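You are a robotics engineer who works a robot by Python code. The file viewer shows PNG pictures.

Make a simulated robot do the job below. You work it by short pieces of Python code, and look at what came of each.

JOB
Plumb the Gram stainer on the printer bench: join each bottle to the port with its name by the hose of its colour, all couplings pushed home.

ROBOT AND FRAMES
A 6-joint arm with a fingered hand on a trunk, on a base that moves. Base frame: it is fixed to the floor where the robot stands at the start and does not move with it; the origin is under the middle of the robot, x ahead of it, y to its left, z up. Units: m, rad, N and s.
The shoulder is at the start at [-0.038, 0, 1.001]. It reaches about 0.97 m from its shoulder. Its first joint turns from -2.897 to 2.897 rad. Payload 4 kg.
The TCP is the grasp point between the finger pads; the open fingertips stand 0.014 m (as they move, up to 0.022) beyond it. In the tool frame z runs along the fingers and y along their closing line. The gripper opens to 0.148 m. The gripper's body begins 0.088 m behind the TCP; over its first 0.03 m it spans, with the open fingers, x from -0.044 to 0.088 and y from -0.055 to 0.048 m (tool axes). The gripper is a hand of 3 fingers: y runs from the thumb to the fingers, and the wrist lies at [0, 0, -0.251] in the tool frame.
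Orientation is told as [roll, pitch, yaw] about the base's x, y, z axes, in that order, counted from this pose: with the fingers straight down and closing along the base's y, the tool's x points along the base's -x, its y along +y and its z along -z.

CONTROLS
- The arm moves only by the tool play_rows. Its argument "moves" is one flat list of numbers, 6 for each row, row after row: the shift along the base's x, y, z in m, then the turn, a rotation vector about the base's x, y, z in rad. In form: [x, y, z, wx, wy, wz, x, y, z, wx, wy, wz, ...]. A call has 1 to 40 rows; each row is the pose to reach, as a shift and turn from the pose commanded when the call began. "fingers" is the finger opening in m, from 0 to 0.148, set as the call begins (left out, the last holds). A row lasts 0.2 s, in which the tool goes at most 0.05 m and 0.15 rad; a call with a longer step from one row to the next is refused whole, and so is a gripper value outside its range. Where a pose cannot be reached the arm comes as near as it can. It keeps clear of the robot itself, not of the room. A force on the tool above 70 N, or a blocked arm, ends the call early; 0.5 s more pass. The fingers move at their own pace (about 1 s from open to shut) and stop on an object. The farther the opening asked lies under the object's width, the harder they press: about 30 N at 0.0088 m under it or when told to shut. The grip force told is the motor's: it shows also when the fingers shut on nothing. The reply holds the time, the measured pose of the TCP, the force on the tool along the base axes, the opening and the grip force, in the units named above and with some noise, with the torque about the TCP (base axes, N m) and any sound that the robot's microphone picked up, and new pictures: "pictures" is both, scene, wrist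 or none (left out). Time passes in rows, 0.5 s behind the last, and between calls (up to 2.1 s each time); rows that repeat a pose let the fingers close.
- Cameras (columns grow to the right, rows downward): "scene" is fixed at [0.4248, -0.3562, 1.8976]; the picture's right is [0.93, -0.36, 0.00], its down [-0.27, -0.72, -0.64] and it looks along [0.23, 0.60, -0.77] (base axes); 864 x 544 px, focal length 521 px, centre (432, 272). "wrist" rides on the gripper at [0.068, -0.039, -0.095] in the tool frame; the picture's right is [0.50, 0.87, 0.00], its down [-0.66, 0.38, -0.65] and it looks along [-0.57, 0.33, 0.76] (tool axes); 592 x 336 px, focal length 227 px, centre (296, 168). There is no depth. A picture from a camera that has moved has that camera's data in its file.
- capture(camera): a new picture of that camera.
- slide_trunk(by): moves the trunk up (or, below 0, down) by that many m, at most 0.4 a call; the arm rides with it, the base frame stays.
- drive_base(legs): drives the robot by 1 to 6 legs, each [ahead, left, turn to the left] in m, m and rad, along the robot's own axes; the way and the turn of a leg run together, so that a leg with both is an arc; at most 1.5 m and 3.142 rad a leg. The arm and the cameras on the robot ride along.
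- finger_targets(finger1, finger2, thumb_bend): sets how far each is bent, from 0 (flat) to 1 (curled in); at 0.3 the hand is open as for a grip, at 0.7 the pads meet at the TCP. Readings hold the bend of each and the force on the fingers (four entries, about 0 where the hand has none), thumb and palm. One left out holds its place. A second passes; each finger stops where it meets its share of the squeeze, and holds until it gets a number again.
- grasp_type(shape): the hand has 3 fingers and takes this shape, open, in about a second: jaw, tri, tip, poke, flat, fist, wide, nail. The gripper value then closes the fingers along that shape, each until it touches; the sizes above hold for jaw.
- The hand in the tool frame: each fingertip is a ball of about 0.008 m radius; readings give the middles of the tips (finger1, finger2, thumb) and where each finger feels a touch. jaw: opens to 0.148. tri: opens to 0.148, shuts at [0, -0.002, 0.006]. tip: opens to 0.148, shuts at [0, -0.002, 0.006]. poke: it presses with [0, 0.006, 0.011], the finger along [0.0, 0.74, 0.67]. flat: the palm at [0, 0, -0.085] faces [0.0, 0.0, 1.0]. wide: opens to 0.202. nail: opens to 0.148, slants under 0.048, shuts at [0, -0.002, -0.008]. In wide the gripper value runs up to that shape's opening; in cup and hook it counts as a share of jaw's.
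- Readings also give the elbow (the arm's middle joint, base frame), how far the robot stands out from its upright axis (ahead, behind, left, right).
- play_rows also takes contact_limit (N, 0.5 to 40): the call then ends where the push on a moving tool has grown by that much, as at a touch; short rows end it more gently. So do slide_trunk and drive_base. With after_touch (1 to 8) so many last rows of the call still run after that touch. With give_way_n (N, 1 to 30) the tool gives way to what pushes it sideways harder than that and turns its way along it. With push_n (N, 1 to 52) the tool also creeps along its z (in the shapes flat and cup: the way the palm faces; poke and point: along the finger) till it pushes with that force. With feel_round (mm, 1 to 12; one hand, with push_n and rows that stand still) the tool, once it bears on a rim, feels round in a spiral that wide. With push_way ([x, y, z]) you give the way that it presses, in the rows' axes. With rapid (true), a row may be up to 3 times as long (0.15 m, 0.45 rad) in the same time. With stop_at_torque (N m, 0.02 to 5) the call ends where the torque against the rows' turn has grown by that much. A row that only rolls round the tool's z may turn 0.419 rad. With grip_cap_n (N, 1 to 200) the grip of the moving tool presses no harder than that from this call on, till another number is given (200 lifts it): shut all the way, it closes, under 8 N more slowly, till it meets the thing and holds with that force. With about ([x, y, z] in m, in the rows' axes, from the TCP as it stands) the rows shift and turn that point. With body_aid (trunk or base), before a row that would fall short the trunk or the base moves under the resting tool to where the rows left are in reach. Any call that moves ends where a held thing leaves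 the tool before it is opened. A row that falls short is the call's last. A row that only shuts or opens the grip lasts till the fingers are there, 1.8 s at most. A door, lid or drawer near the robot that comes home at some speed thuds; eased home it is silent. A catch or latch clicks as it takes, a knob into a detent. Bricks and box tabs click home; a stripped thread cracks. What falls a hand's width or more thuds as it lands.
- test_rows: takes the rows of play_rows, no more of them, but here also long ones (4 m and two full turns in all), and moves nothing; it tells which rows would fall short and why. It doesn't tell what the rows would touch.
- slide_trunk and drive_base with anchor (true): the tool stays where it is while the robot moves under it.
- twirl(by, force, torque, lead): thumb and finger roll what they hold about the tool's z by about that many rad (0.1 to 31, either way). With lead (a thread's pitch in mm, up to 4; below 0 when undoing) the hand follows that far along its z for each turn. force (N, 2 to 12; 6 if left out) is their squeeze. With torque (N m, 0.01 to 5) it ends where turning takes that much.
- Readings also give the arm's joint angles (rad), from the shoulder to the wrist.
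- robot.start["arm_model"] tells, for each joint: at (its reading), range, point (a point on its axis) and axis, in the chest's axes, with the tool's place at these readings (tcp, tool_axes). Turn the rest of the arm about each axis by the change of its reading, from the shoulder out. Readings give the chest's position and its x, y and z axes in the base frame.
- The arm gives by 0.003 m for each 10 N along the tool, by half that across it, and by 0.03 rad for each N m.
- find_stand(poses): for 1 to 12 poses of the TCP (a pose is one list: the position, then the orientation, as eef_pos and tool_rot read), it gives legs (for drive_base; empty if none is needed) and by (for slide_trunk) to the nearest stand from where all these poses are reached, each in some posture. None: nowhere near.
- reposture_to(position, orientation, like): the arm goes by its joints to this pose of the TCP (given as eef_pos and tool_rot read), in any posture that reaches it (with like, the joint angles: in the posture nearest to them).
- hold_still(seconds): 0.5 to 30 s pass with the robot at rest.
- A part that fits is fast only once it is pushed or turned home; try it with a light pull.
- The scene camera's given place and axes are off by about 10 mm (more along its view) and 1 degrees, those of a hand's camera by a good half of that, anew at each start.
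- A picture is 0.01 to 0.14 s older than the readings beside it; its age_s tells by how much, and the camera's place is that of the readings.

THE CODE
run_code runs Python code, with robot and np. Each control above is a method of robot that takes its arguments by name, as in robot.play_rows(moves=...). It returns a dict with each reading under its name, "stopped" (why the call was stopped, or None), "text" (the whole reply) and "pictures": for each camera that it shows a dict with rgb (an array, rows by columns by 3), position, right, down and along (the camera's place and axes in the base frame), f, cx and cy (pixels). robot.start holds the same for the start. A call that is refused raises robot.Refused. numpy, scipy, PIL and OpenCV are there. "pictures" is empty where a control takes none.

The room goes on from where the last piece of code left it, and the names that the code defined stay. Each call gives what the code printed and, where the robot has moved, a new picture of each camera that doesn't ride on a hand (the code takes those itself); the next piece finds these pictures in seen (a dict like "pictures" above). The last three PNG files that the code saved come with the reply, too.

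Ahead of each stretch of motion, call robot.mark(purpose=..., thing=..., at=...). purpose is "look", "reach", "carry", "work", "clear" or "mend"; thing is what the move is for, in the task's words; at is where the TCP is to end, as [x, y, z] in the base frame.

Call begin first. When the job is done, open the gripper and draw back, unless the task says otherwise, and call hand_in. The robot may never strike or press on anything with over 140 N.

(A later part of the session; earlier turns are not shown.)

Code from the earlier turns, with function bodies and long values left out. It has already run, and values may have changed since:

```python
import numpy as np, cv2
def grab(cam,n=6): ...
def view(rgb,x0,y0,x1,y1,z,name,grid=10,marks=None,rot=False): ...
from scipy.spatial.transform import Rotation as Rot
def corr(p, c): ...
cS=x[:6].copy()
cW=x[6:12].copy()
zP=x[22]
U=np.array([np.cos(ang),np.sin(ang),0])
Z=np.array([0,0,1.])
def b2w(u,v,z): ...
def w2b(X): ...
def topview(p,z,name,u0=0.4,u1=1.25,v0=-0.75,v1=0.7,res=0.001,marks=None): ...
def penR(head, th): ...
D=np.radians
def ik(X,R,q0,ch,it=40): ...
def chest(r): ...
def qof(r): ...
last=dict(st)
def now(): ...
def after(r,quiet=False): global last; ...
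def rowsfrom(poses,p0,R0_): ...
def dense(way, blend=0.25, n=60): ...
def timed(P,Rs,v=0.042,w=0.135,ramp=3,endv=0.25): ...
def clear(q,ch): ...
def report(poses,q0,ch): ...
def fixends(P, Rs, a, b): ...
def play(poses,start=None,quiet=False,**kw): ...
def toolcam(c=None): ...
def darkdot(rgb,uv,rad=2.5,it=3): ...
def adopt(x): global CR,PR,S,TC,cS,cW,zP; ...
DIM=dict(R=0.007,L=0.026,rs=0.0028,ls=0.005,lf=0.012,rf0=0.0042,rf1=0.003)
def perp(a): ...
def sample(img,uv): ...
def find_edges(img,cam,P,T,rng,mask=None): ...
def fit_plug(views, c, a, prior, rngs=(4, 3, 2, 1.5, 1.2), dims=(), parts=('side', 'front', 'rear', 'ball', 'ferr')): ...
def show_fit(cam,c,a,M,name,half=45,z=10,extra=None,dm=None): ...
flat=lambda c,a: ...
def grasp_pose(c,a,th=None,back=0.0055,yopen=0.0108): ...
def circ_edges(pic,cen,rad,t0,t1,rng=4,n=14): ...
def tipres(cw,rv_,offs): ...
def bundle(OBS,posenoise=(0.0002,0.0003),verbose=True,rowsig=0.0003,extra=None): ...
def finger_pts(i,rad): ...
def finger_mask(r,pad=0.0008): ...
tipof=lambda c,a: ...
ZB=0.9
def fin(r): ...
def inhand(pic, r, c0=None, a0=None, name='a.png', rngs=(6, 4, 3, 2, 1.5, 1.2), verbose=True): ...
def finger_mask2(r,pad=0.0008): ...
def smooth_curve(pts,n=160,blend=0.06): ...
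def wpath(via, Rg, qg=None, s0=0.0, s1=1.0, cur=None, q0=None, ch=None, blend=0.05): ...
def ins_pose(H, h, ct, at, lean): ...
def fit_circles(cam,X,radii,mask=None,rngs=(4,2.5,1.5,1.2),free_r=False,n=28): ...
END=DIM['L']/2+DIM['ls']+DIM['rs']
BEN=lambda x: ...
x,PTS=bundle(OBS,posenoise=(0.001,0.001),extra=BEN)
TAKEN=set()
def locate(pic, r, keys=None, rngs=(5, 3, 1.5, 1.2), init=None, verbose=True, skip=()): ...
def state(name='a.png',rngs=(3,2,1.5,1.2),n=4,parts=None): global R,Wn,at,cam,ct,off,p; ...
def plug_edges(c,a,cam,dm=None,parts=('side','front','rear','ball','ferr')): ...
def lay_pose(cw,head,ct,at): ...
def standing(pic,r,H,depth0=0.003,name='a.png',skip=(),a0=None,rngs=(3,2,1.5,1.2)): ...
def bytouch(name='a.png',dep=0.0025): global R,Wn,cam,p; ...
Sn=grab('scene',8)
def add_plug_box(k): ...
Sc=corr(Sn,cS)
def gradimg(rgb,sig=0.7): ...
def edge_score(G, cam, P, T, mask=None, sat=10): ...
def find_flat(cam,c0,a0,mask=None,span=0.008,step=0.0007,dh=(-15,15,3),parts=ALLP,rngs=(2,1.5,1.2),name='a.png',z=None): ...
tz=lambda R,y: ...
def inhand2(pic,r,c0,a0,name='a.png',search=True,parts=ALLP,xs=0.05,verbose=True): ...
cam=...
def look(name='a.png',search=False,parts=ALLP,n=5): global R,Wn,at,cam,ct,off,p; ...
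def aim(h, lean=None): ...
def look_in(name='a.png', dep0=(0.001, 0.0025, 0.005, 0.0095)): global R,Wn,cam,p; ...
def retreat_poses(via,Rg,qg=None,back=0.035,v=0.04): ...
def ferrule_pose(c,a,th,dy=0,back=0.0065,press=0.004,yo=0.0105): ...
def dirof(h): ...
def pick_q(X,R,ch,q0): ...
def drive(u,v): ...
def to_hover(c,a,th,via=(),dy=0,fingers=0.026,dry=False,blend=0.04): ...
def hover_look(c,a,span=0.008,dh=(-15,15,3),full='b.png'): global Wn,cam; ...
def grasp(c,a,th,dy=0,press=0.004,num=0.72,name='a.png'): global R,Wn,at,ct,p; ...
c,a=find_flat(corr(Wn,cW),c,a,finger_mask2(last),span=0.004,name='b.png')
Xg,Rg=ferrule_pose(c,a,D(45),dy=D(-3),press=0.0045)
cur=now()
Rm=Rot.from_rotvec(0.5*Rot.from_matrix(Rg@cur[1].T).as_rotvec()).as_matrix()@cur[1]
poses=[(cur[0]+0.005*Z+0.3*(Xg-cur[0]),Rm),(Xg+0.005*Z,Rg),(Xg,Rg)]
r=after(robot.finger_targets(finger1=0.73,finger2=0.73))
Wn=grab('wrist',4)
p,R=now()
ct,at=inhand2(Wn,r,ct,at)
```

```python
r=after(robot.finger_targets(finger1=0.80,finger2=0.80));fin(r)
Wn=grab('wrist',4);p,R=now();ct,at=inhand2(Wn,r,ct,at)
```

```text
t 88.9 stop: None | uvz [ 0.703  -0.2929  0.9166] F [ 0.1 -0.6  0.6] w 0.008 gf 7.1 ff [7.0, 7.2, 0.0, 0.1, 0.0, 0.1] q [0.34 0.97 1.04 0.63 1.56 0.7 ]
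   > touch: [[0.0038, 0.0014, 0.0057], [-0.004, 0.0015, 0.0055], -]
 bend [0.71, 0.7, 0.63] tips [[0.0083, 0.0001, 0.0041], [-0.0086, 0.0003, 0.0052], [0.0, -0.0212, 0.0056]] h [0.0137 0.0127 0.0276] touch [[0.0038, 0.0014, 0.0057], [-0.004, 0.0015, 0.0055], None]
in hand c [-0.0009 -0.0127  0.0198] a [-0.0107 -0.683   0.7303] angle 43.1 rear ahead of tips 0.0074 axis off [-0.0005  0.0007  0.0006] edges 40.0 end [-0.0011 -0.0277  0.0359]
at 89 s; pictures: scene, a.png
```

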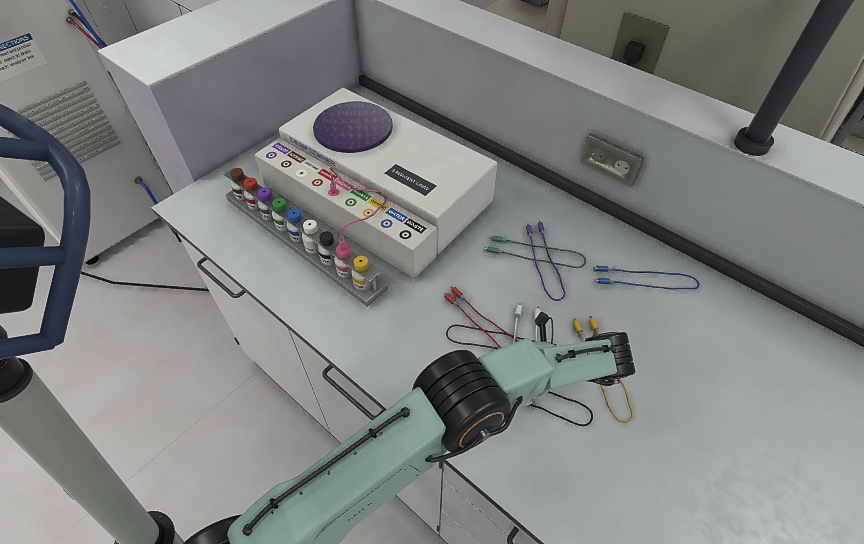

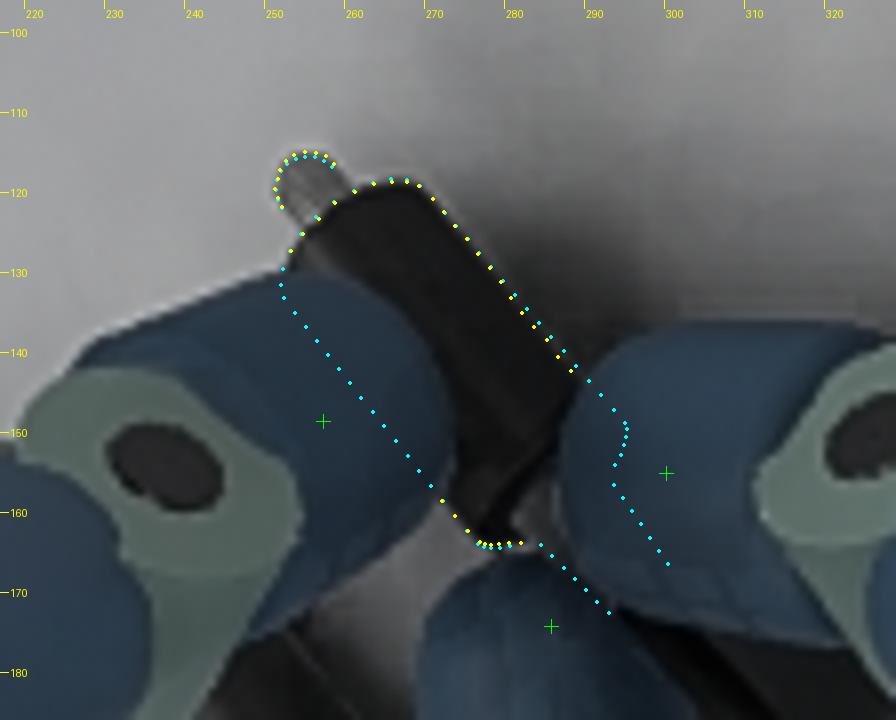

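```python
def carry(via,Rg,lift=0.04,s0=0.1,s1=0.9,v=0.04,blend=0.04,dry=False,qg=None):
    cur=now();X1=cur[0]+lift*Z
    P1,R1=dense([cur,(X1,cur[1])]);q1,_=ik(X1,cur[1],qof(last),chest(last))
    P,Rs=wpath(via,Rg,qg=qg,s0=s0,s1=s1,cur=(X1,cur[1]),q0=q1,blend=blend)
    poses=timed(np.vstack([P1,P]),np.vstack([R1,Rs]),v=v,ramp=4);ok,Q=report(poses[1:],qof(last),chest(last))
    if dry or not ok: return None
    return play(poses,start=cur)
def scene_look(name='c.png',box=None,n=5):
    global Sn,Sc
    Sn=grab('scene',n);Sc=corr(Sn,cS)
    if name: topview(Sc,zP,name,**(box or dict(u0=0.45,u1=1.25,v0=-0.62,v1=0.68,res=0.001)))
H=PTS['Cblack'];Xi,Ri=ins_pose(H,0.018,ct,at,D(183))
robot.mark(purpose='carry',thing='black hose, first coupling to the WASTE bottle',at=Xi.tolist())
r=carry([b2w(0.62,-0.24,1.04),b2w(0.50,-0.08,1.09),b2w(0.48,0.10,1.10),b2w(0.48,0.27,1.10)],Ri);fin(r)
Wn=grab('wrist',4);ct,at=inhand2(Wn,r,ct,at);scene_look()
```

```text
rows 24 err 0.0000 margin [1.59 1.14 0.71 1.83 0.4  1.22] min|j6| 1.03 maxstep 0.13 clear 0.080 (part 2,row 0) qend [-1.28  0.48  1.57 -1.03  1.03  1.78]
t 93.1 stop: None | uvz [0.4854 0.054  1.097 ] F [-1.3 -0.2 -0.4] w 0.008 gf 6.6 ff [6.7, 6.7, 0.1, 0.1, 0.2, 0.0] q [-1.02  0.19  1.85 -0.66  1.16  1.55]
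   > touch: [[0.0028, 0.0011, 0.0061], [-0.0042, 0.002, 0.006], -]
   > out of reach, approached as far as the arm can: row 19 (row 19: the arm would meet the robot's body; short by 0.037 m and 0.14 rad)
 bend [0.71, 0.7, 0.63] tips [[0.0083, 0.0001, 0.0041], [-0.0086, 0.0003, 0.0052], [0.0, -0.0212, 0.0056]] h [0.1919 0.1941 0.1831] touch [[0.0028, 0.0011, 0.0061], [-0.0042, 0.002, 0.006], None]
in hand c [-0.001  -0.014   0.0187] a [-0.0045 -0.7465  0.6654] angle 48.3 rear ahead of tips 0.0075 axis off [-0.0008  0.0007  0.0008] edges 41.0 end [-0.0011 -0.0304  0.0333]
at 95 s; pictures: scene, a.png, c.png
```

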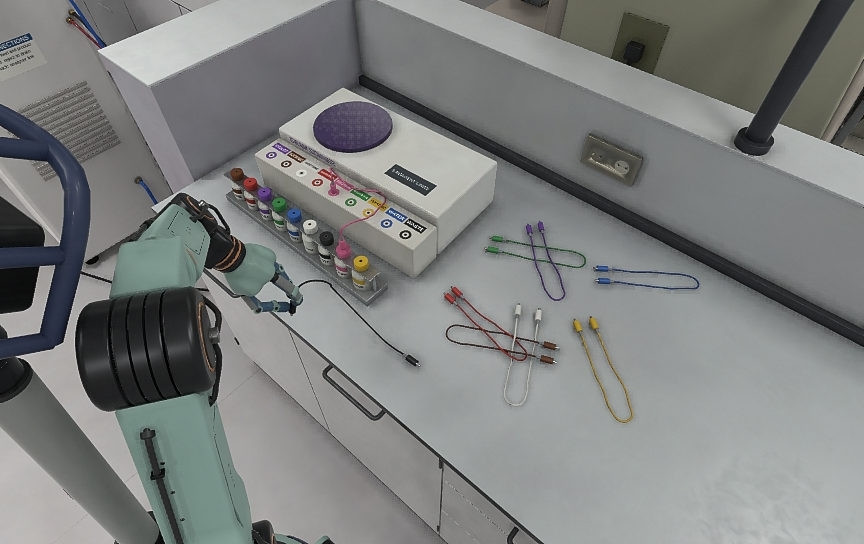

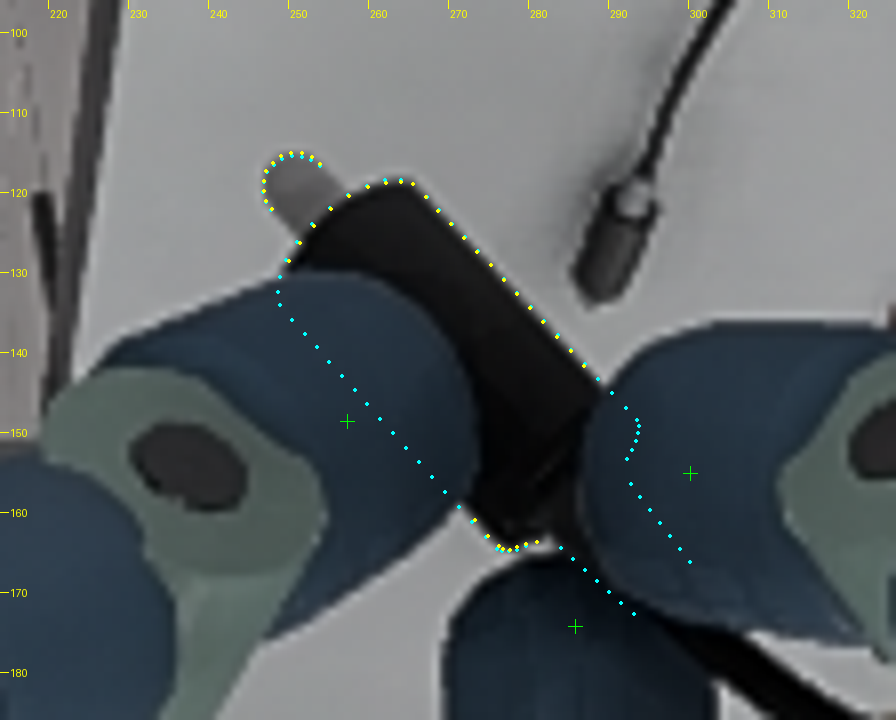

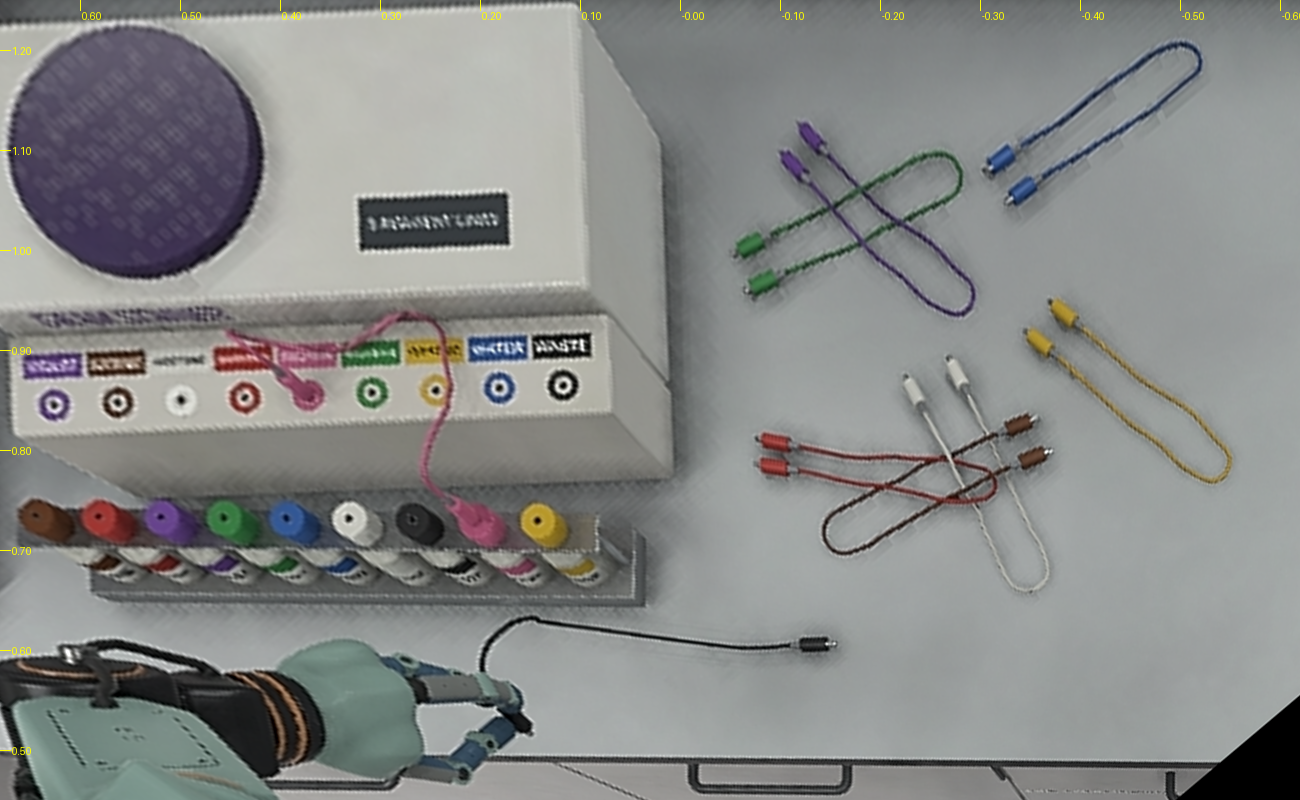

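```python
def reach_ok(poses,cur):
    t=robot.test_rows(moves=rowsfrom(poses[:40],*cur).ravel().tolist())['text'].split('\n')[0]
    if not t.startswith('every row'): print('TEST:',t)
    return t.startswith('every row')
_play=play
def play(poses,start=None,quiet=False,test=True,**kw):
    cur=now() if start is None else start
    if test and len(poses)>6 and not reach_ok(poses,cur): raise RuntimeError('not in reach')
    return _play(poses,start=cur,quiet=quiet,**kw)
def go(via,Rg,s0=0.0,s1=0.9,v=0.04,blend=0.04,qg=None,dry=False,**kw):
    cur=now();P,Rs=wpath(via,Rg,qg=qg,s0=s0,s1=s1,cur=cur,blend=blend);poses=timed(P,Rs,v=v);ok,Q=report(poses,qof(last),chest(last))
    if dry: return reach_ok(poses,cur)
    if not ok: raise RuntimeError('path not ok')
    return play(poses,start=cur,**kw)
drive(0.16,-0.05);scene_look(box=dict(u0=0.45,u1=0.95,v0=-0.3,v1=0.68,res=0.001))
Wn=grab('wrist',4);ct,at=inhand2(Wn,last,ct,at,name=None)
Xi,Ri=ins_pose(H,0.014,ct,at,D(183));SKIP=()
r=go([Xi+0.05*Z-0.03*U,Xi+0.02*Z,Xi],Ri,s1=0.7,v=0.035,blend=0.02)
look(search=True);view(Wn['rgb'],0,0,592,336,1.6,'b.png',grid=40,marks=cam['marks'][::4])
```

```text
t 97.2 stop: None | uvz [0.4877 0.2503 1.096 ] F [ 0.1  0.3 -0.1] w 0.008 gf 6.3 ff [6.7, 6.7, 0.0, 0.1, 0.2, 0.0] q [-1.01  0.19  1.85 -0.66  1.16  1.55]
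   > touch: [[0.0027, 0.0009, 0.0055], [-0.0046, 0.0013, 0.0059], -]
in hand c [-0.001  -0.014   0.0186] a [-0.003  -0.7476  0.6641] angle 48.4 rear ahead of tips 0.0074 axis off [-0.0008  0.0007  0.0008] edges 41.0 end [-0.001  -0.0304  0.0333]
rows 10 err 0.0000 margin [1.86 1.53 0.4  1.2  0.89 0.99] min|j6| 0.46 maxstep 0.22 clear 0.091 (part 3,row 9) qend [-0.61  0.24  2.04 -1.66  0.47  2.01]
t 99.6 stop: None | uvz [0.6785 0.1948 1.0599] F [-0.  -0.1  0.5] w 0.008 gf 6.6 ff [6.4, 6.5, 0.0, 0.0, 0.1, 0.0] q [-0.61  0.24  2.04 -1.64  0.47  1.99]
   > touch: [[0.0026, 0.0007, 0.0058], [-0.0031, 0.001, 0.0057], -]
locate: shift [-0.7 -0.4 -0.2] rot [ 0.2  0.6 -2. ] edges 160 med err 0.21
in hand c [-0.0009 -0.0139  0.0187] a [-0.0031 -0.7686  0.6397] angle 50.2 rear ahead of tips 0.0073 axis off [-0.0007  0.0011  0.0013] edges 42.0 end [-0.001  -0.0308  0.0327]
end-H [-0.65 -0.66 13.54] axis [-0.035 -0.004 -0.999]
at 100 s; pictures: scene, c.png, a.png, b.png
```

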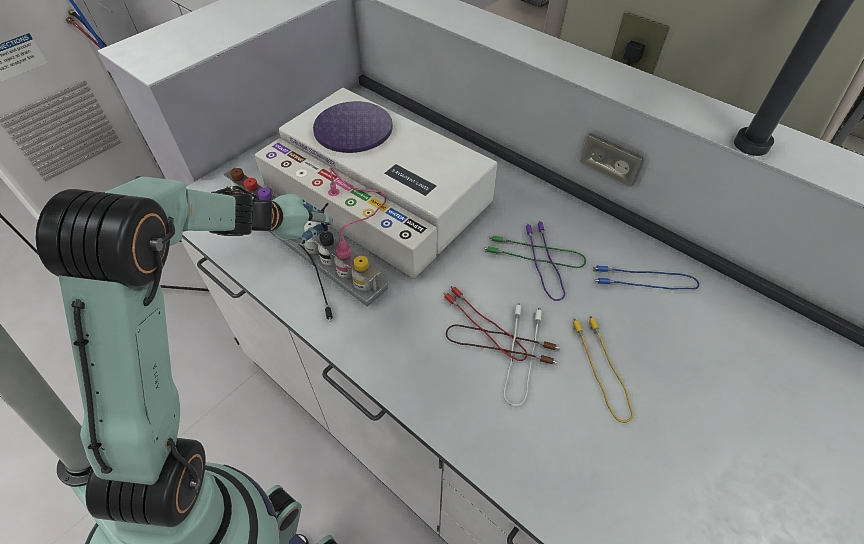

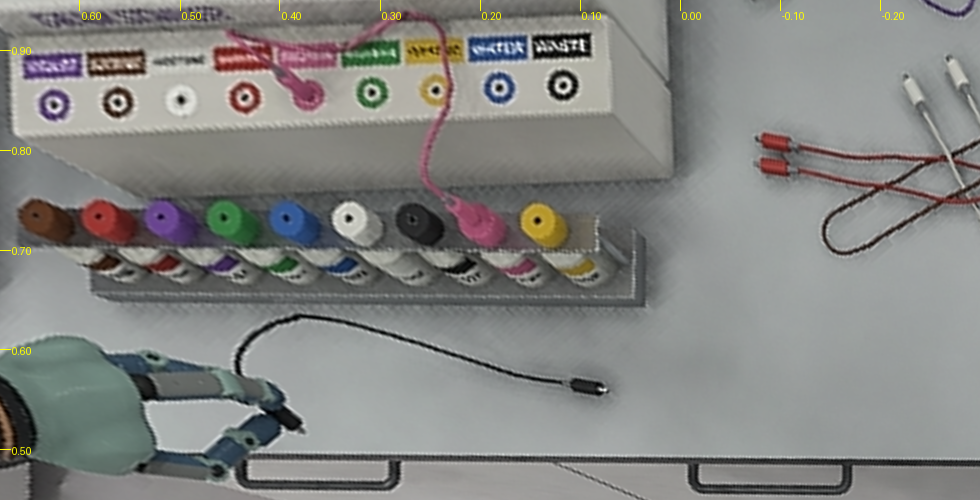

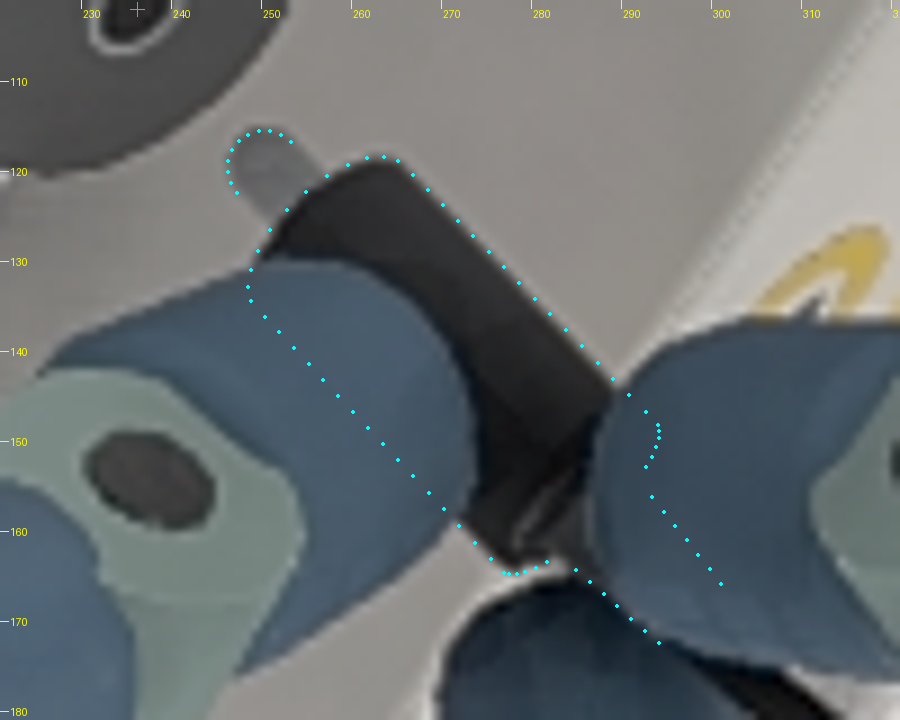

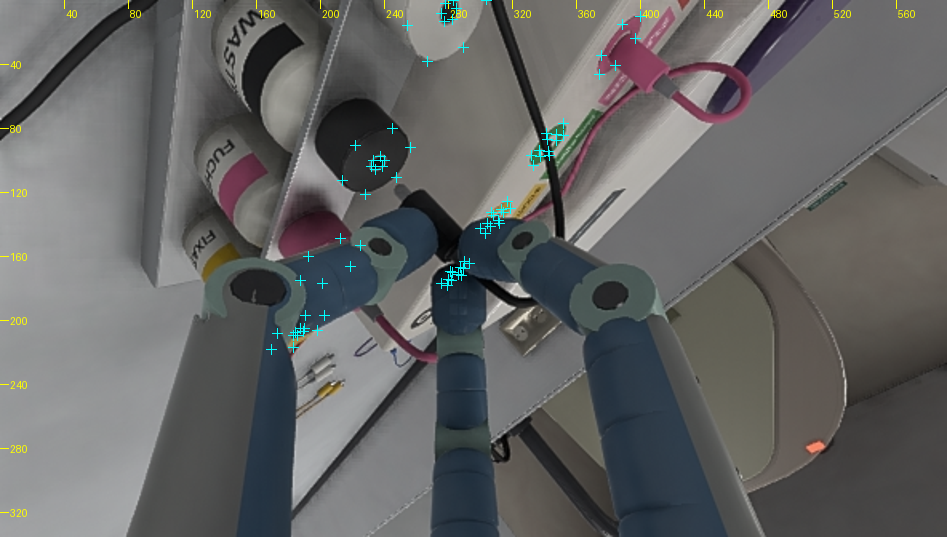

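```python
def engage(extra=0.0035,bias=(0,0)):
    X2,R2=aim(0.003);X2=X2+b2w(bias[0],bias[1],0);th=np.arccos(-R2[2,2]);hz=-R2[:,1]*[1,1,0];hz/=np.linalg.norm(hz)
    poses=timed(*dense([(p,R),(X2+0.002*Z,R2),(X2,R2)],blend=0.05),v=0.008,ramp=2,endv=0.5)
    poses+=[(X2-0.0027*Z,R2),(X2-0.0053*Z,R2),(X2-(0.0053+extra)*Z+0.25*extra*np.sin(th)*hz,R2)]
    r=play(poses,start=(p,R),test=False);fin(r)
    return look_in()
robot.mark(purpose='work',thing='black coupling into the WASTE bottle',at=aim(-0.0085)[0].tolist())
c,a=engage()
```

```text
t 101.1 stop: None | uvz [0.6744 0.1962 1.0438] F [ 1.  -0.5  5. ] w 0.009 gf 7.6 ff [7.4, 7.3, 0.0, 0.0, 0.1, 0.0] q [-0.61  0.27  2.09 -1.86  0.5   2.22]
   > touch: [[0.0017, 0.0013, 0.0065], [-0.0043, 0.002, 0.0059], -]
 bend [0.71, 0.7, 0.63] tips [[0.008, 0.0021, 0.0042], [-0.0084, 0.0021, 0.0046], [0.0, -0.0212, 0.0056]] h [0.1428 0.1424 0.1238] touch [[0.0017, 0.0013, 0.0065], [-0.0043, 0.002, 0.0059], None]
locate: shift [ 1.2 -1.3 -1.2] rot [-1.1  0.3 -3. ] edges 157 med err 0.22
in socket: end-H [ 0.09 -0.51 -2.21] axis [ 0.033 -0.024 -0.999] by tips [ 0.05  -0.017 -0.999] tips height 0.0401 score 24.9
at 101 s; pictures: scene, a.png
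```

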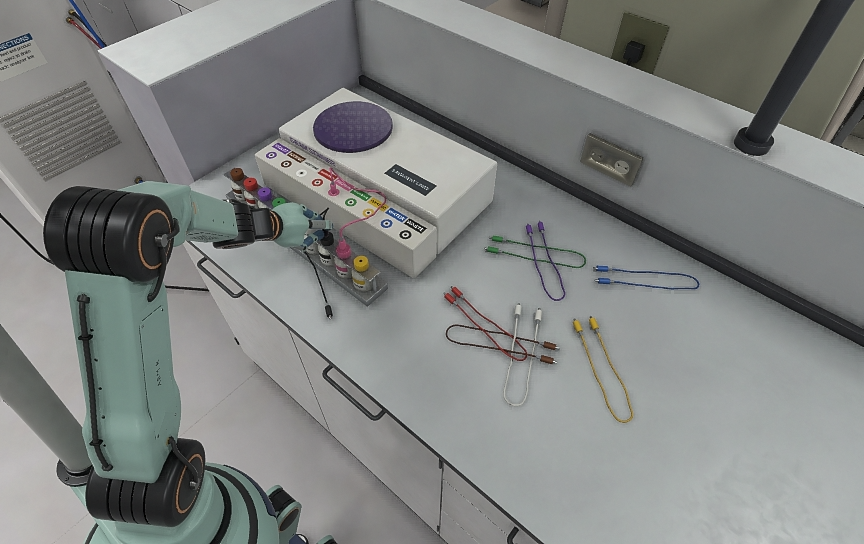

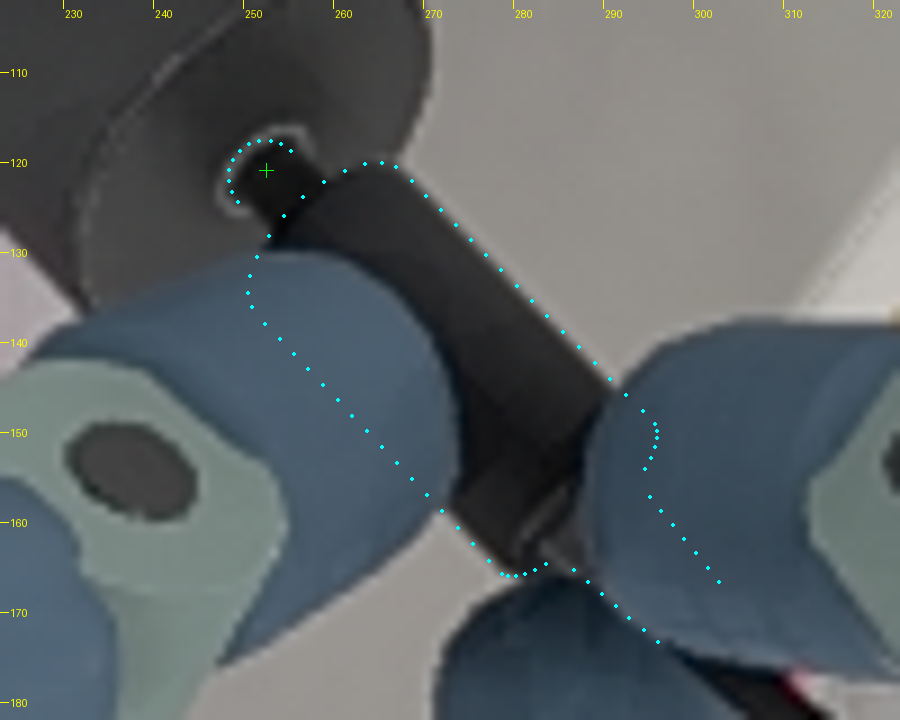

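```python
def push(a,dep,Ft=14.5,gain=0.036):
    F=max(0,last['force'][2]);th=np.arccos(-R[2,2]);hz=-R[:,1]*[1,1,0];hz/=np.linalg.norm(hz)
    cv=0.0005+0.0005*np.sin(th)**2;ch_=(0.00053-0.00015)*np.sin(th)*np.cos(th)
    d=a*[1,1,0]*gain;f1=max(0,11-F);z1=f1*cv;z2=z1+(0.0085-dep);z3=z2+(Ft-max(11,F))*cv
    lat=d+ch_*f1*hz
    rows=[np.r_[d+0.4*ch_*f1*hz-0.4*z1*Z,0,0,0],np.r_[lat-z1*Z,0,0,0]]+[np.r_[lat-z*Z,0,0,0] for z in np.linspace(z1,z3,5)[1:]]
    r=after(robot.play_rows(moves=np.ravel(rows).tolist()));fin(r)
    c,a=look_in();return 'snap' in r['text'],c,a
def depth(c,a): return (H-(c+END*a))[2]
sn,c,a=push(0.5*(a+b2w(0.05,-0.017,-1)),depth(c,a))
```

```text
t 102.6 stop: None | uvz [0.6752 0.1945 1.0355] F [-1.6  0.6 17. ] w 0.0142 gf 11.8 ff [12.4, 10.4, 0.1, 0.1, 0.0, 0.0] q [-0.61  0.29  2.1  -1.93  0.52  2.3 ]
   > touch: [[0.0025, 0.0076, 0.0072], [-0.0045, 0.0074, 0.0079], -]
 bend [0.69, 0.68, 0.63] tips [[0.0062, 0.0069, 0.005], [-0.01, 0.007, 0.0057], [0.0, -0.0212, 0.0056]] h [0.1378 0.1373 0.1155] touch [[0.0025, 0.0076, 0.0072], [-0.0045, 0.0074, 0.0079], None]
locate: shift [ 0.8 -0.4 -1.8] rot [-0.6 -0.6 -3.1] edges 176 med err 0.22
in socket: end-H [-0.17 -0.08 -4.1 ] axis [-0.13   0.028 -0.991] by tips [-0.059  0.043 -0.997] tips height 0.0344 score 23.7
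at 103 s; pictures: scene, a.png
```

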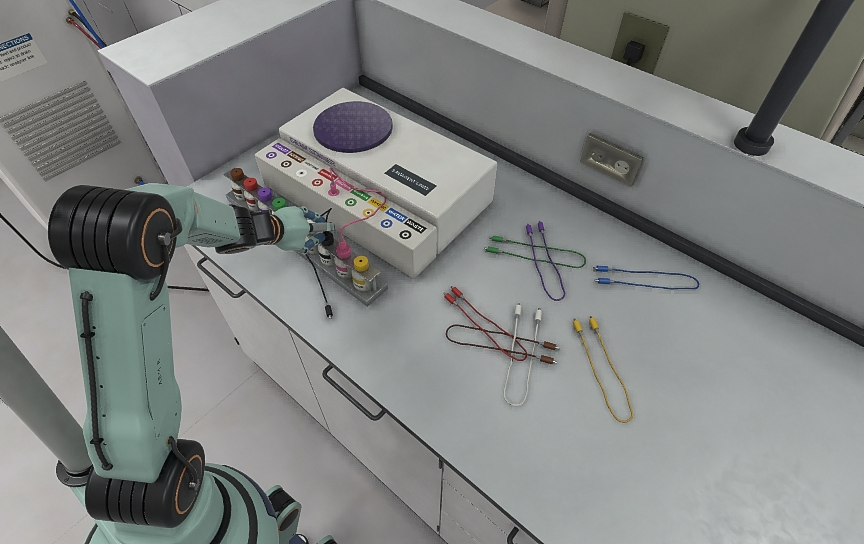

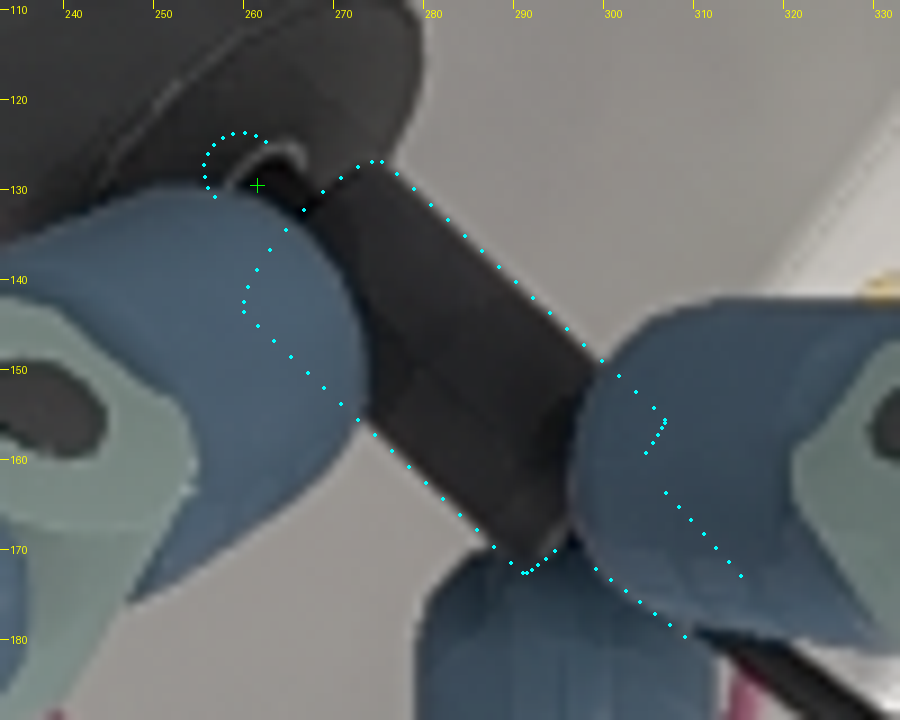

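```python
d=a*[1,1,0]*0.032
r=after(robot.play_rows(moves=np.ravel([np.r_[d*s-z*Z,0,0,0] for s,z in ((0.4,0),(0.8,0.0005),(1,0.002))]).tolist()));fin(r);c,a=look_in()
```

```text
t 103.5 stop: None | uvz [0.6725 0.1956 1.0313] F [-0.1 -0.5 12.2] w 0.0138 gf 8.8 ff [9.7, 9.1, 0.0, 0.0, 0.0, 0.0] q [-0.62  0.29  2.11 -1.94  0.52  2.32]
   > touch: [[0.0027, 0.0057, 0.008], [-0.005, 0.0052, 0.0084], -]
   > heard: snap
 bend [0.7, 0.68, 0.63] tips [[0.0074, 0.0061, 0.005], [-0.0093, 0.0055, 0.0063], [0.0, -0.0212, 0.0056]] h [0.133  0.1316 0.1113] touch [[0.0027, 0.0057, 0.008], [-0.005, 0.0052, 0.0084], None]
locate: shift [-0.2 -0.6 -1.3] rot [-0.4 -0.3 -3.4] edges 175 med err 0.25
in socket: end-H [ 0.05 -0.46 -9.69] axis [ 0.001 -0.023 -1.   ] by tips [ 0.064 -0.008 -0.998] tips height 0.0296 score 21.4
at 103 s; pictures: scene, a.png
```

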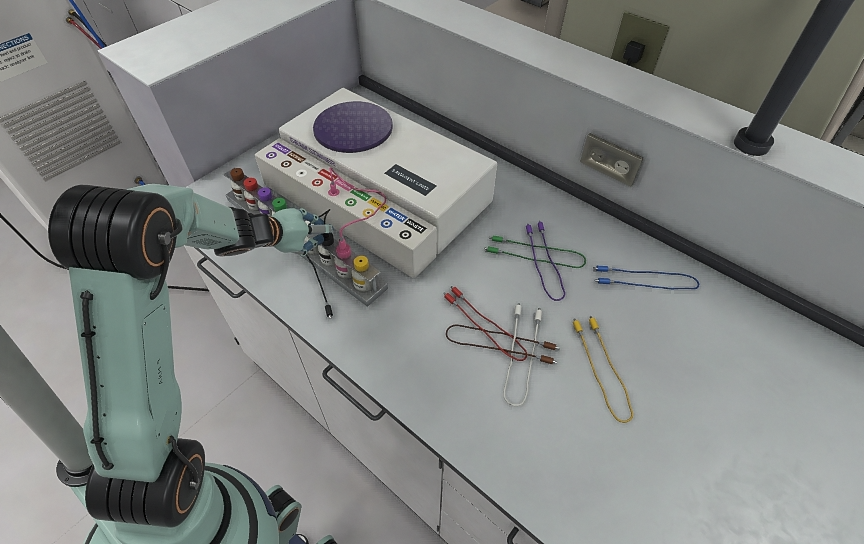

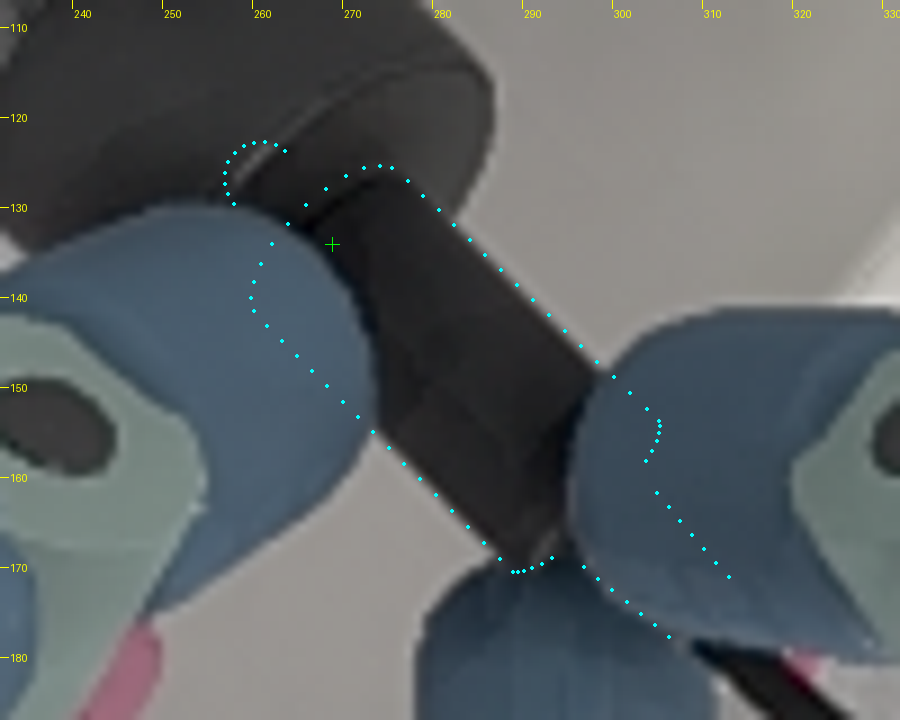

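```python
def push(a,dep,Ft=15.,gain=0.036):
    F=max(0,last['force'][2]);th=np.arccos(-R[2,2]);hz=-R[:,1]*[1,1,0];hz/=np.linalg.norm(hz)
    cv=0.0005+0.0005*np.sin(th)**2;ch_=0.00075*np.sin(th)**2
    d=a*[1,1,0]*gain;f1=max(0,11-F);z1=f1*cv;z2=z1+(0.0085-dep);z3=z2+(Ft-max(11,F))*cv
    lat=d+ch_*f1*hz
    rows=[np.r_[d+0.4*ch_*f1*hz-0.4*z1*Z,0,0,0],np.r_[lat-z1*Z,0,0,0]]+[np.r_[lat+0.0003*k*hz-z*Z,0,0,0] for k,z in enumerate(np.linspace(z1,z3,5)[1:],1)]
    r=after(robot.play_rows(moves=np.ravel(rows).tolist()));fin(r)
    c,a=look_in();return 'snap' in r['text'],c,a
def pull(key):
    global p,R
    F=max(0,last['force'][2]);th=np.arccos(-R[2,2]);hz=-R[:,1]*[1,1,0];hz/=np.linalg.norm(hz)
    up=(F+3)*(0.00062+0.0003*np.sin(th)**2);lat=-0.0003*np.sin(th)**2*F*hz
    robot.mark(purpose='work',thing='light pull on the coupling (%s)'%key,at=(p+0.004*Z).tolist())
    r=after(robot.play_rows(moves=np.ravel([np.r_[(lat+up*Z)*s,0,0,0] for s in (0.35,0.7,0.92,1)]).tolist()));fin(r)
    TAKEN.add(key);add_plug_box(key)
    global Wn,cam
    Wn=grab('wrist',4);cam,p,R=locate(Wn,last,skip=SKIP)
    g=dict(cam);g['rgb']=(255*(Wn['rgb']/255.)**0.7).astype(np.uint8);show_fit(g,H+(END-0.0085)*Z,-Z,None,'a.png',half=40,z=7,extra=[H])
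pull('Cblack')
scene_look(box=dict(u0=0.47,u1=0.8,v0=-0.1,v1=0.4,res=0.0005))
```

```text
t 104.7 stop: None | uvz [0.6756 0.1976 1.0371] F [-0.1 -0.8 -3.3] w 0.0069 gf 5.7 ff [5.7, 5.7, 0.0, 0.0, 0.1, 0.0] q [-0.62  0.28  2.09 -1.88  0.5   2.25]
   > touch: [[0.0021, 0.001, 0.0062], [-0.0044, 0.0007, 0.0059], -]
 bend [0.71, 0.7, 0.63] tips [[0.0073, 0.0002, 0.0031], [-0.0092, -0.0004, 0.0049], [0.0, -0.0212, 0.0056]] h [0.1354 0.1336 0.1172] touch [[0.0021, 0.001, 0.0062], [-0.0044, 0.0007, 0.0059], None]
locate: shift [-0.6 -1.8 -0.8] rot [-0.3  0.1 -3.4] edges 164 med err 0.21
at 105 s; pictures: scene, a.png, c.png
```

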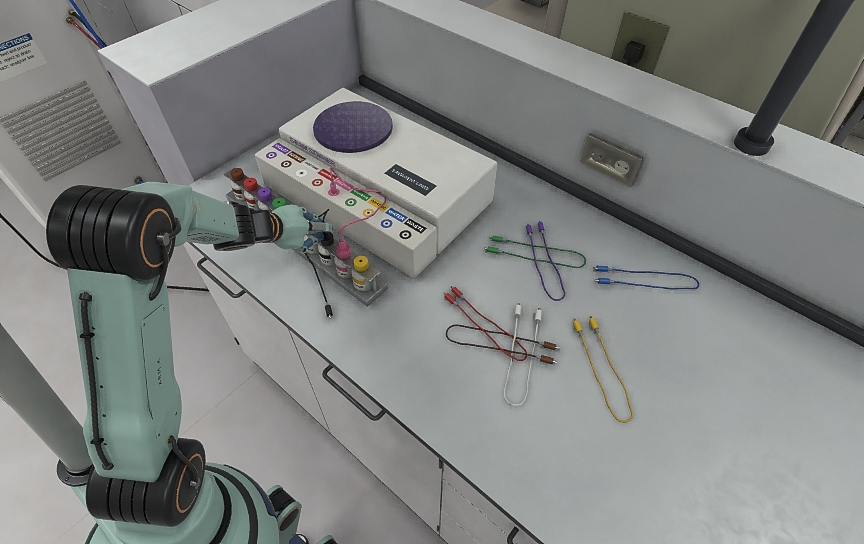

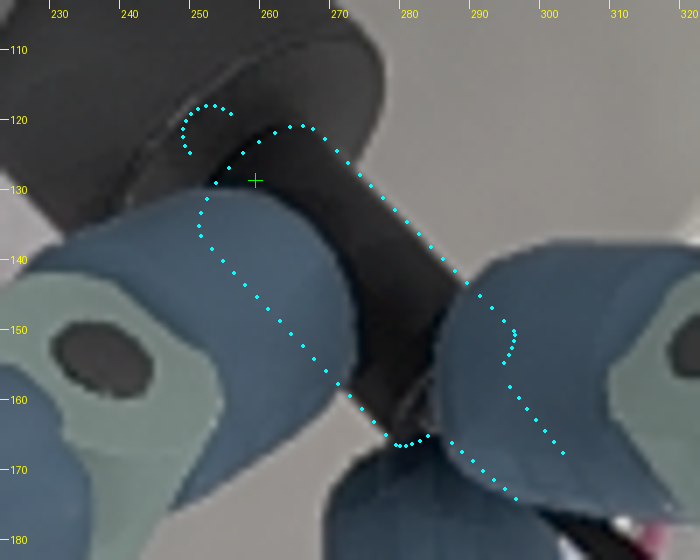

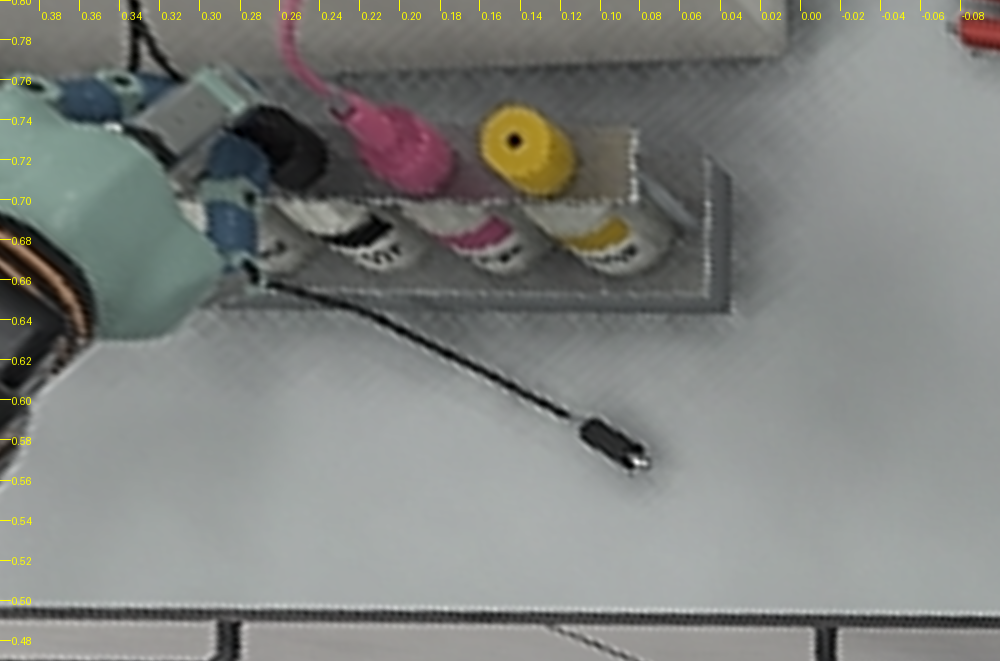

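```python
cF,aF=find_flat(Sc,b2w(0.578,0.095,zP),dirof(-121),span=0.004,dh=(-9,9,3),parts=('side','front','rear'),rngs=(1.2,1),name=None)
def options(c,a,ch,ths=(35,45,52),dys=(0,10,20,30)):
    for th in ths:
        for dy in dys:
            Xg,Rg=ferrule_pose(c,a,D(th),D(dy));q=pick_q(Xg,Rg,ch,qof(last));Xh=Xg-0.04*Rg[:,2]+0.006*Z;qh=pick_q(Xh,Rg,ch,qof(last))
            print(th,dy,None if q is None else (q.round(2),np.round(clear(q,ch),3)),None if qh is None else np.round(clear(qh,ch),3))
options(cF,aF,chest(last))
```

```text
flat: uvz [0.5783 0.094  0.9068] head -121.6 tilt 0.00 score 52/56
35 0 (array([-0.54,  1.03,  1.06, -0.45,  1.83, -0.35]), array([-0.029,  5.   ])) [-0.034  3.   ]
35 10 (array([-0.58,  0.98,  1.18, -0.54,  1.74, -0.41]), array([-0.018,  5.   ])) [-0.019  2.   ]
35 20 (array([-0.63,  0.93,  1.3 , -0.64,  1.64, -0.45]), array([0.002, 6.   ])) [0.001 2.   ]
35 30 (array([-0.67,  0.87,  1.43, -0.74,  1.54, -0.48]), array([0.023, 2.   ])) [0.022 2.   ]
45 0 (array([-0.52,  0.9 ,  1.23, -0.4 ,  1.63, -0.34]), array([-0.016,  3.   ])) [-0.016  3.   ]
45 10 (array([-0.56,  0.86,  1.32, -0.49,  1.55, -0.41]), array([-0.004,  2.   ])) [-0.012  2.   ]
45 20 (array([-0.6 ,  0.81,  1.42, -0.58,  1.46, -0.47]), array([0.009, 2.   ])) [0.004 2.   ]
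45 30 (array([-0.64,  0.77,  1.53, -0.67,  1.37, -0.52]), array([0.023, 2.   ])) [0.023 2.   ]
52 0 (array([-0.5 ,  0.81,  1.35, -0.36,  1.48, -0.34]), array([-0.01,  2.  ])) [-0.008  3.   ]
52 10 (array([-0.54,  0.78,  1.42, -0.45,  1.41, -0.42]), array([-0.001,  2.   ])) [0.001 2.   ]
52 20 (array([-0.57,  0.74,  1.51, -0.53,  1.34, -0.49]), array([0.011, 2.   ])) [0.012 2.   ]
52 30 (array([-0.61,  0.7 ,  1.6 , -0.62,  1.25, -0.55]), array([0.024, 2.   ])) [0.027 2.   ]
at 105 s; pictures: none, as the robot has not moved
```

```python
def ferrule_pose(c,a,th,dy=0,back=0.007,press=0.004,yo=0.0105):
    d=w2b(a);h=np.arctan2(d[1],d[0]);R=penR(h+dy,th);ah=a*[1,1,0];ah/=np.linalg.norm(ah)
    X=c-(DIM['L']/2+back)*ah-R@np.array([0,0.003,0.0065]);X[2]=ZB+0.0085-press-(R@np.array([0,yo,0.006]))[2]
    return X,R
def release_to_hover(key,thing,c,a,th,dy=0,via=(),back=0.04):
    Xg,Rg=ferrule_pose(c,a,th,dy);Xh=Xg-0.04*Rg[:,2]+0.006*Z
    poses=retreat_poses(list(via)+[Xh+0.05*Z-0.01*a,Xh],Rg,back=back);ok,Q=report(poses[3:]+[(Xg,Rg)],qof(last),chest(last))
    if not ok: raise RuntimeError('path')
    robot.mark(purpose='reach',thing=thing,at=Xg.tolist())
    return play(poses,start=(p,R),fingers=0.026)
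r=release_to_hover('Cblack','black hose, second coupling',cF,aF,D(42),D(24),via=[b2w(0.575,0.17,1.07)])
c,a=hover_look(cF,aF,span=0.012,dh=(-24,24,3))
```

```text
rows 22 err 0.0000 margin [2.02 1.23 0.35 1.13 0.42 0.87] min|j6| 0.54 maxstep 0.15 clear 0.010 (part 2,row 20) qend [-0.63  0.83  1.43 -0.63  1.48 -0.48]
t 109.9 stop: None | uvz [0.592  0.1435 0.9509] F [ 0.1  0.6 -0.4] w 0.0271 gf 0.1 ff [0.1, 0.1, 0.1, 0.1, 0.0, 0.0] q [-0.67  0.82  1.34 -0.61  1.58 -0.52]
flat: uvz [0.5797 0.0982 0.9068] head -121.2 tilt -0.00 score 63/67
at 110 s; pictures: scene, a.png, b.png
```

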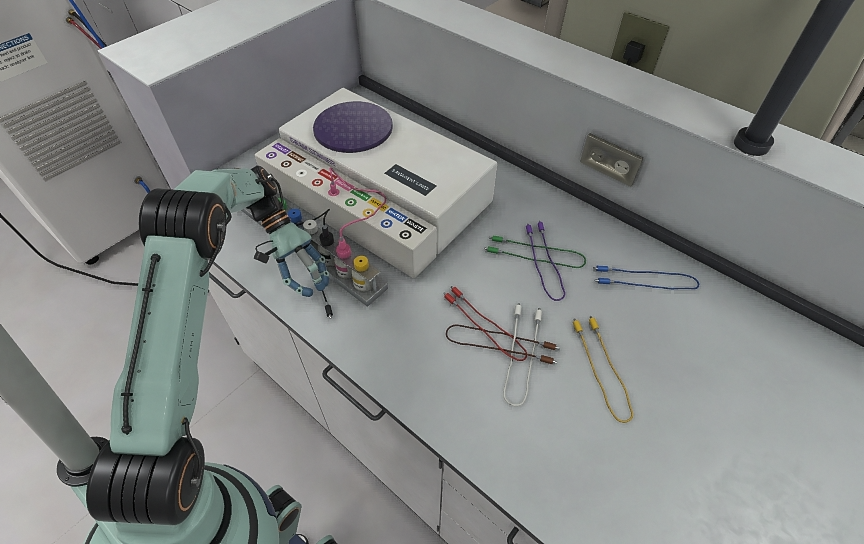

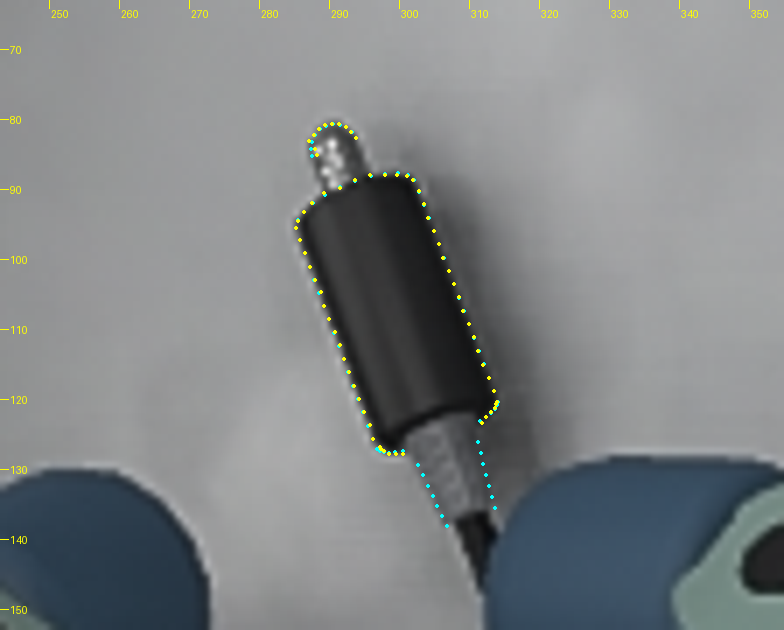

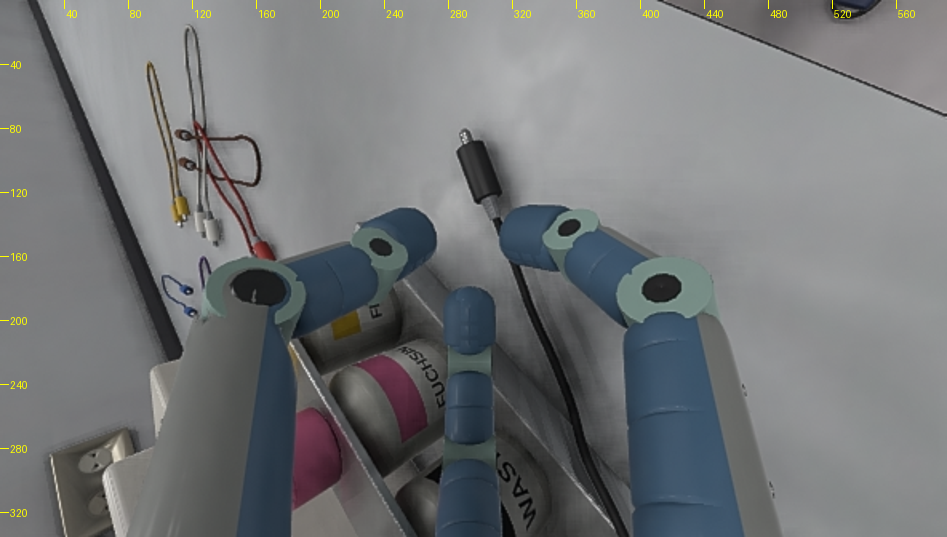

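```python
def grasp(c,a,th,dy=0,press=0.004,num=0.80,name='a.png',back=0.007):
    global ct,at,Wn,p,R
    Xg,Rg=ferrule_pose(c,a,th,dy,press=press,back=back);cur=now();f=Rg[:,2]*[1,1,0];f/=np.linalg.norm(f)
    poses=timed(*dense([cur,(Xg+0.014*Z-0.003*f,Rg),(Xg,Rg)],blend=0.1),v=0.016,ramp=2,endv=0.3)
    r=play(poses,start=cur);fin(r)
    if r['stopped'] or r['force'][2]>16 or (r['force'][2]>4 and max(r['finger forces'][:2])<1): print('CHECK');return r
    r=after(robot.finger_targets(finger1=num,finger2=num));fin(r)
    Wn=grab('wrist',4);p,R=now();a0=np.array([0,-np.sin(th),np.cos(th)]);T=np.array(r['fingertips'])
    ct,at=inhand2(Wn,r,(T[0]+T[1])/2+0.02*a0,a0,name=name,xs=0.1)
    return r
r=grasp(c,a,D(42),D(24),back=0.0075)
```

```text
t 111.3 stop: None | uvz [0.5907 0.1184 0.9183] F [-0.2  2.7  6.7] w 0.0267 gf 0.1 ff [1.6, 5.1, 0.0, 0.0, 0.0, 0.0] q [-0.63  0.83  1.42 -0.64  1.48 -0.48]
   > touch: [[0.0201, 0.0166, 0.0115], [-0.0503, 0.03, -0.0365], -]
 bend [0.63, 0.63, 0.63] tips [[0.0185, 0.0089, 0.0043], [-0.018, 0.0096, 0.0062], [0.0, -0.0212, 0.0056]] h [0.0086 0.0072 0.0301] touch [[0.0201, 0.0166, 0.0115], [-0.0503, 0.03, -0.0365], None]
t 112.4 stop: None | uvz [0.5917 0.1174 0.9157] F [0.8 0.5 0.3] w 0.0111 gf 3.1 ff [3.2, 2.4, 0.1, 0.0, 0.0, 0.1] q [-0.63  0.84  1.41 -0.64  1.49 -0.49]
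   > touch: [[0.0034, 0.0026, 0.0064], [-0.002, 0.0015, 0.0067], -]
 bend [0.7, 0.71, 0.63] tips [[0.0095, 0.0027, 0.0033], [-0.0074, 0.003, 0.0037], [0.0, -0.0212, 0.0056]] h [0.0115 0.011  0.0278] touch [[0.0034, 0.0026, 0.0064], [-0.002, 0.0015, 0.0067], None]
in hand c [ 0.0031 -0.0055  0.0208] a [ 0.1014 -0.5231  0.8462] angle 31.7 rear ahead of tips 0.0067 axis off [0.0001 0.0017 0.001 ] edges 32.4 end [ 0.0054 -0.017   0.0394]
at 112 s; pictures: scene, a.png
```

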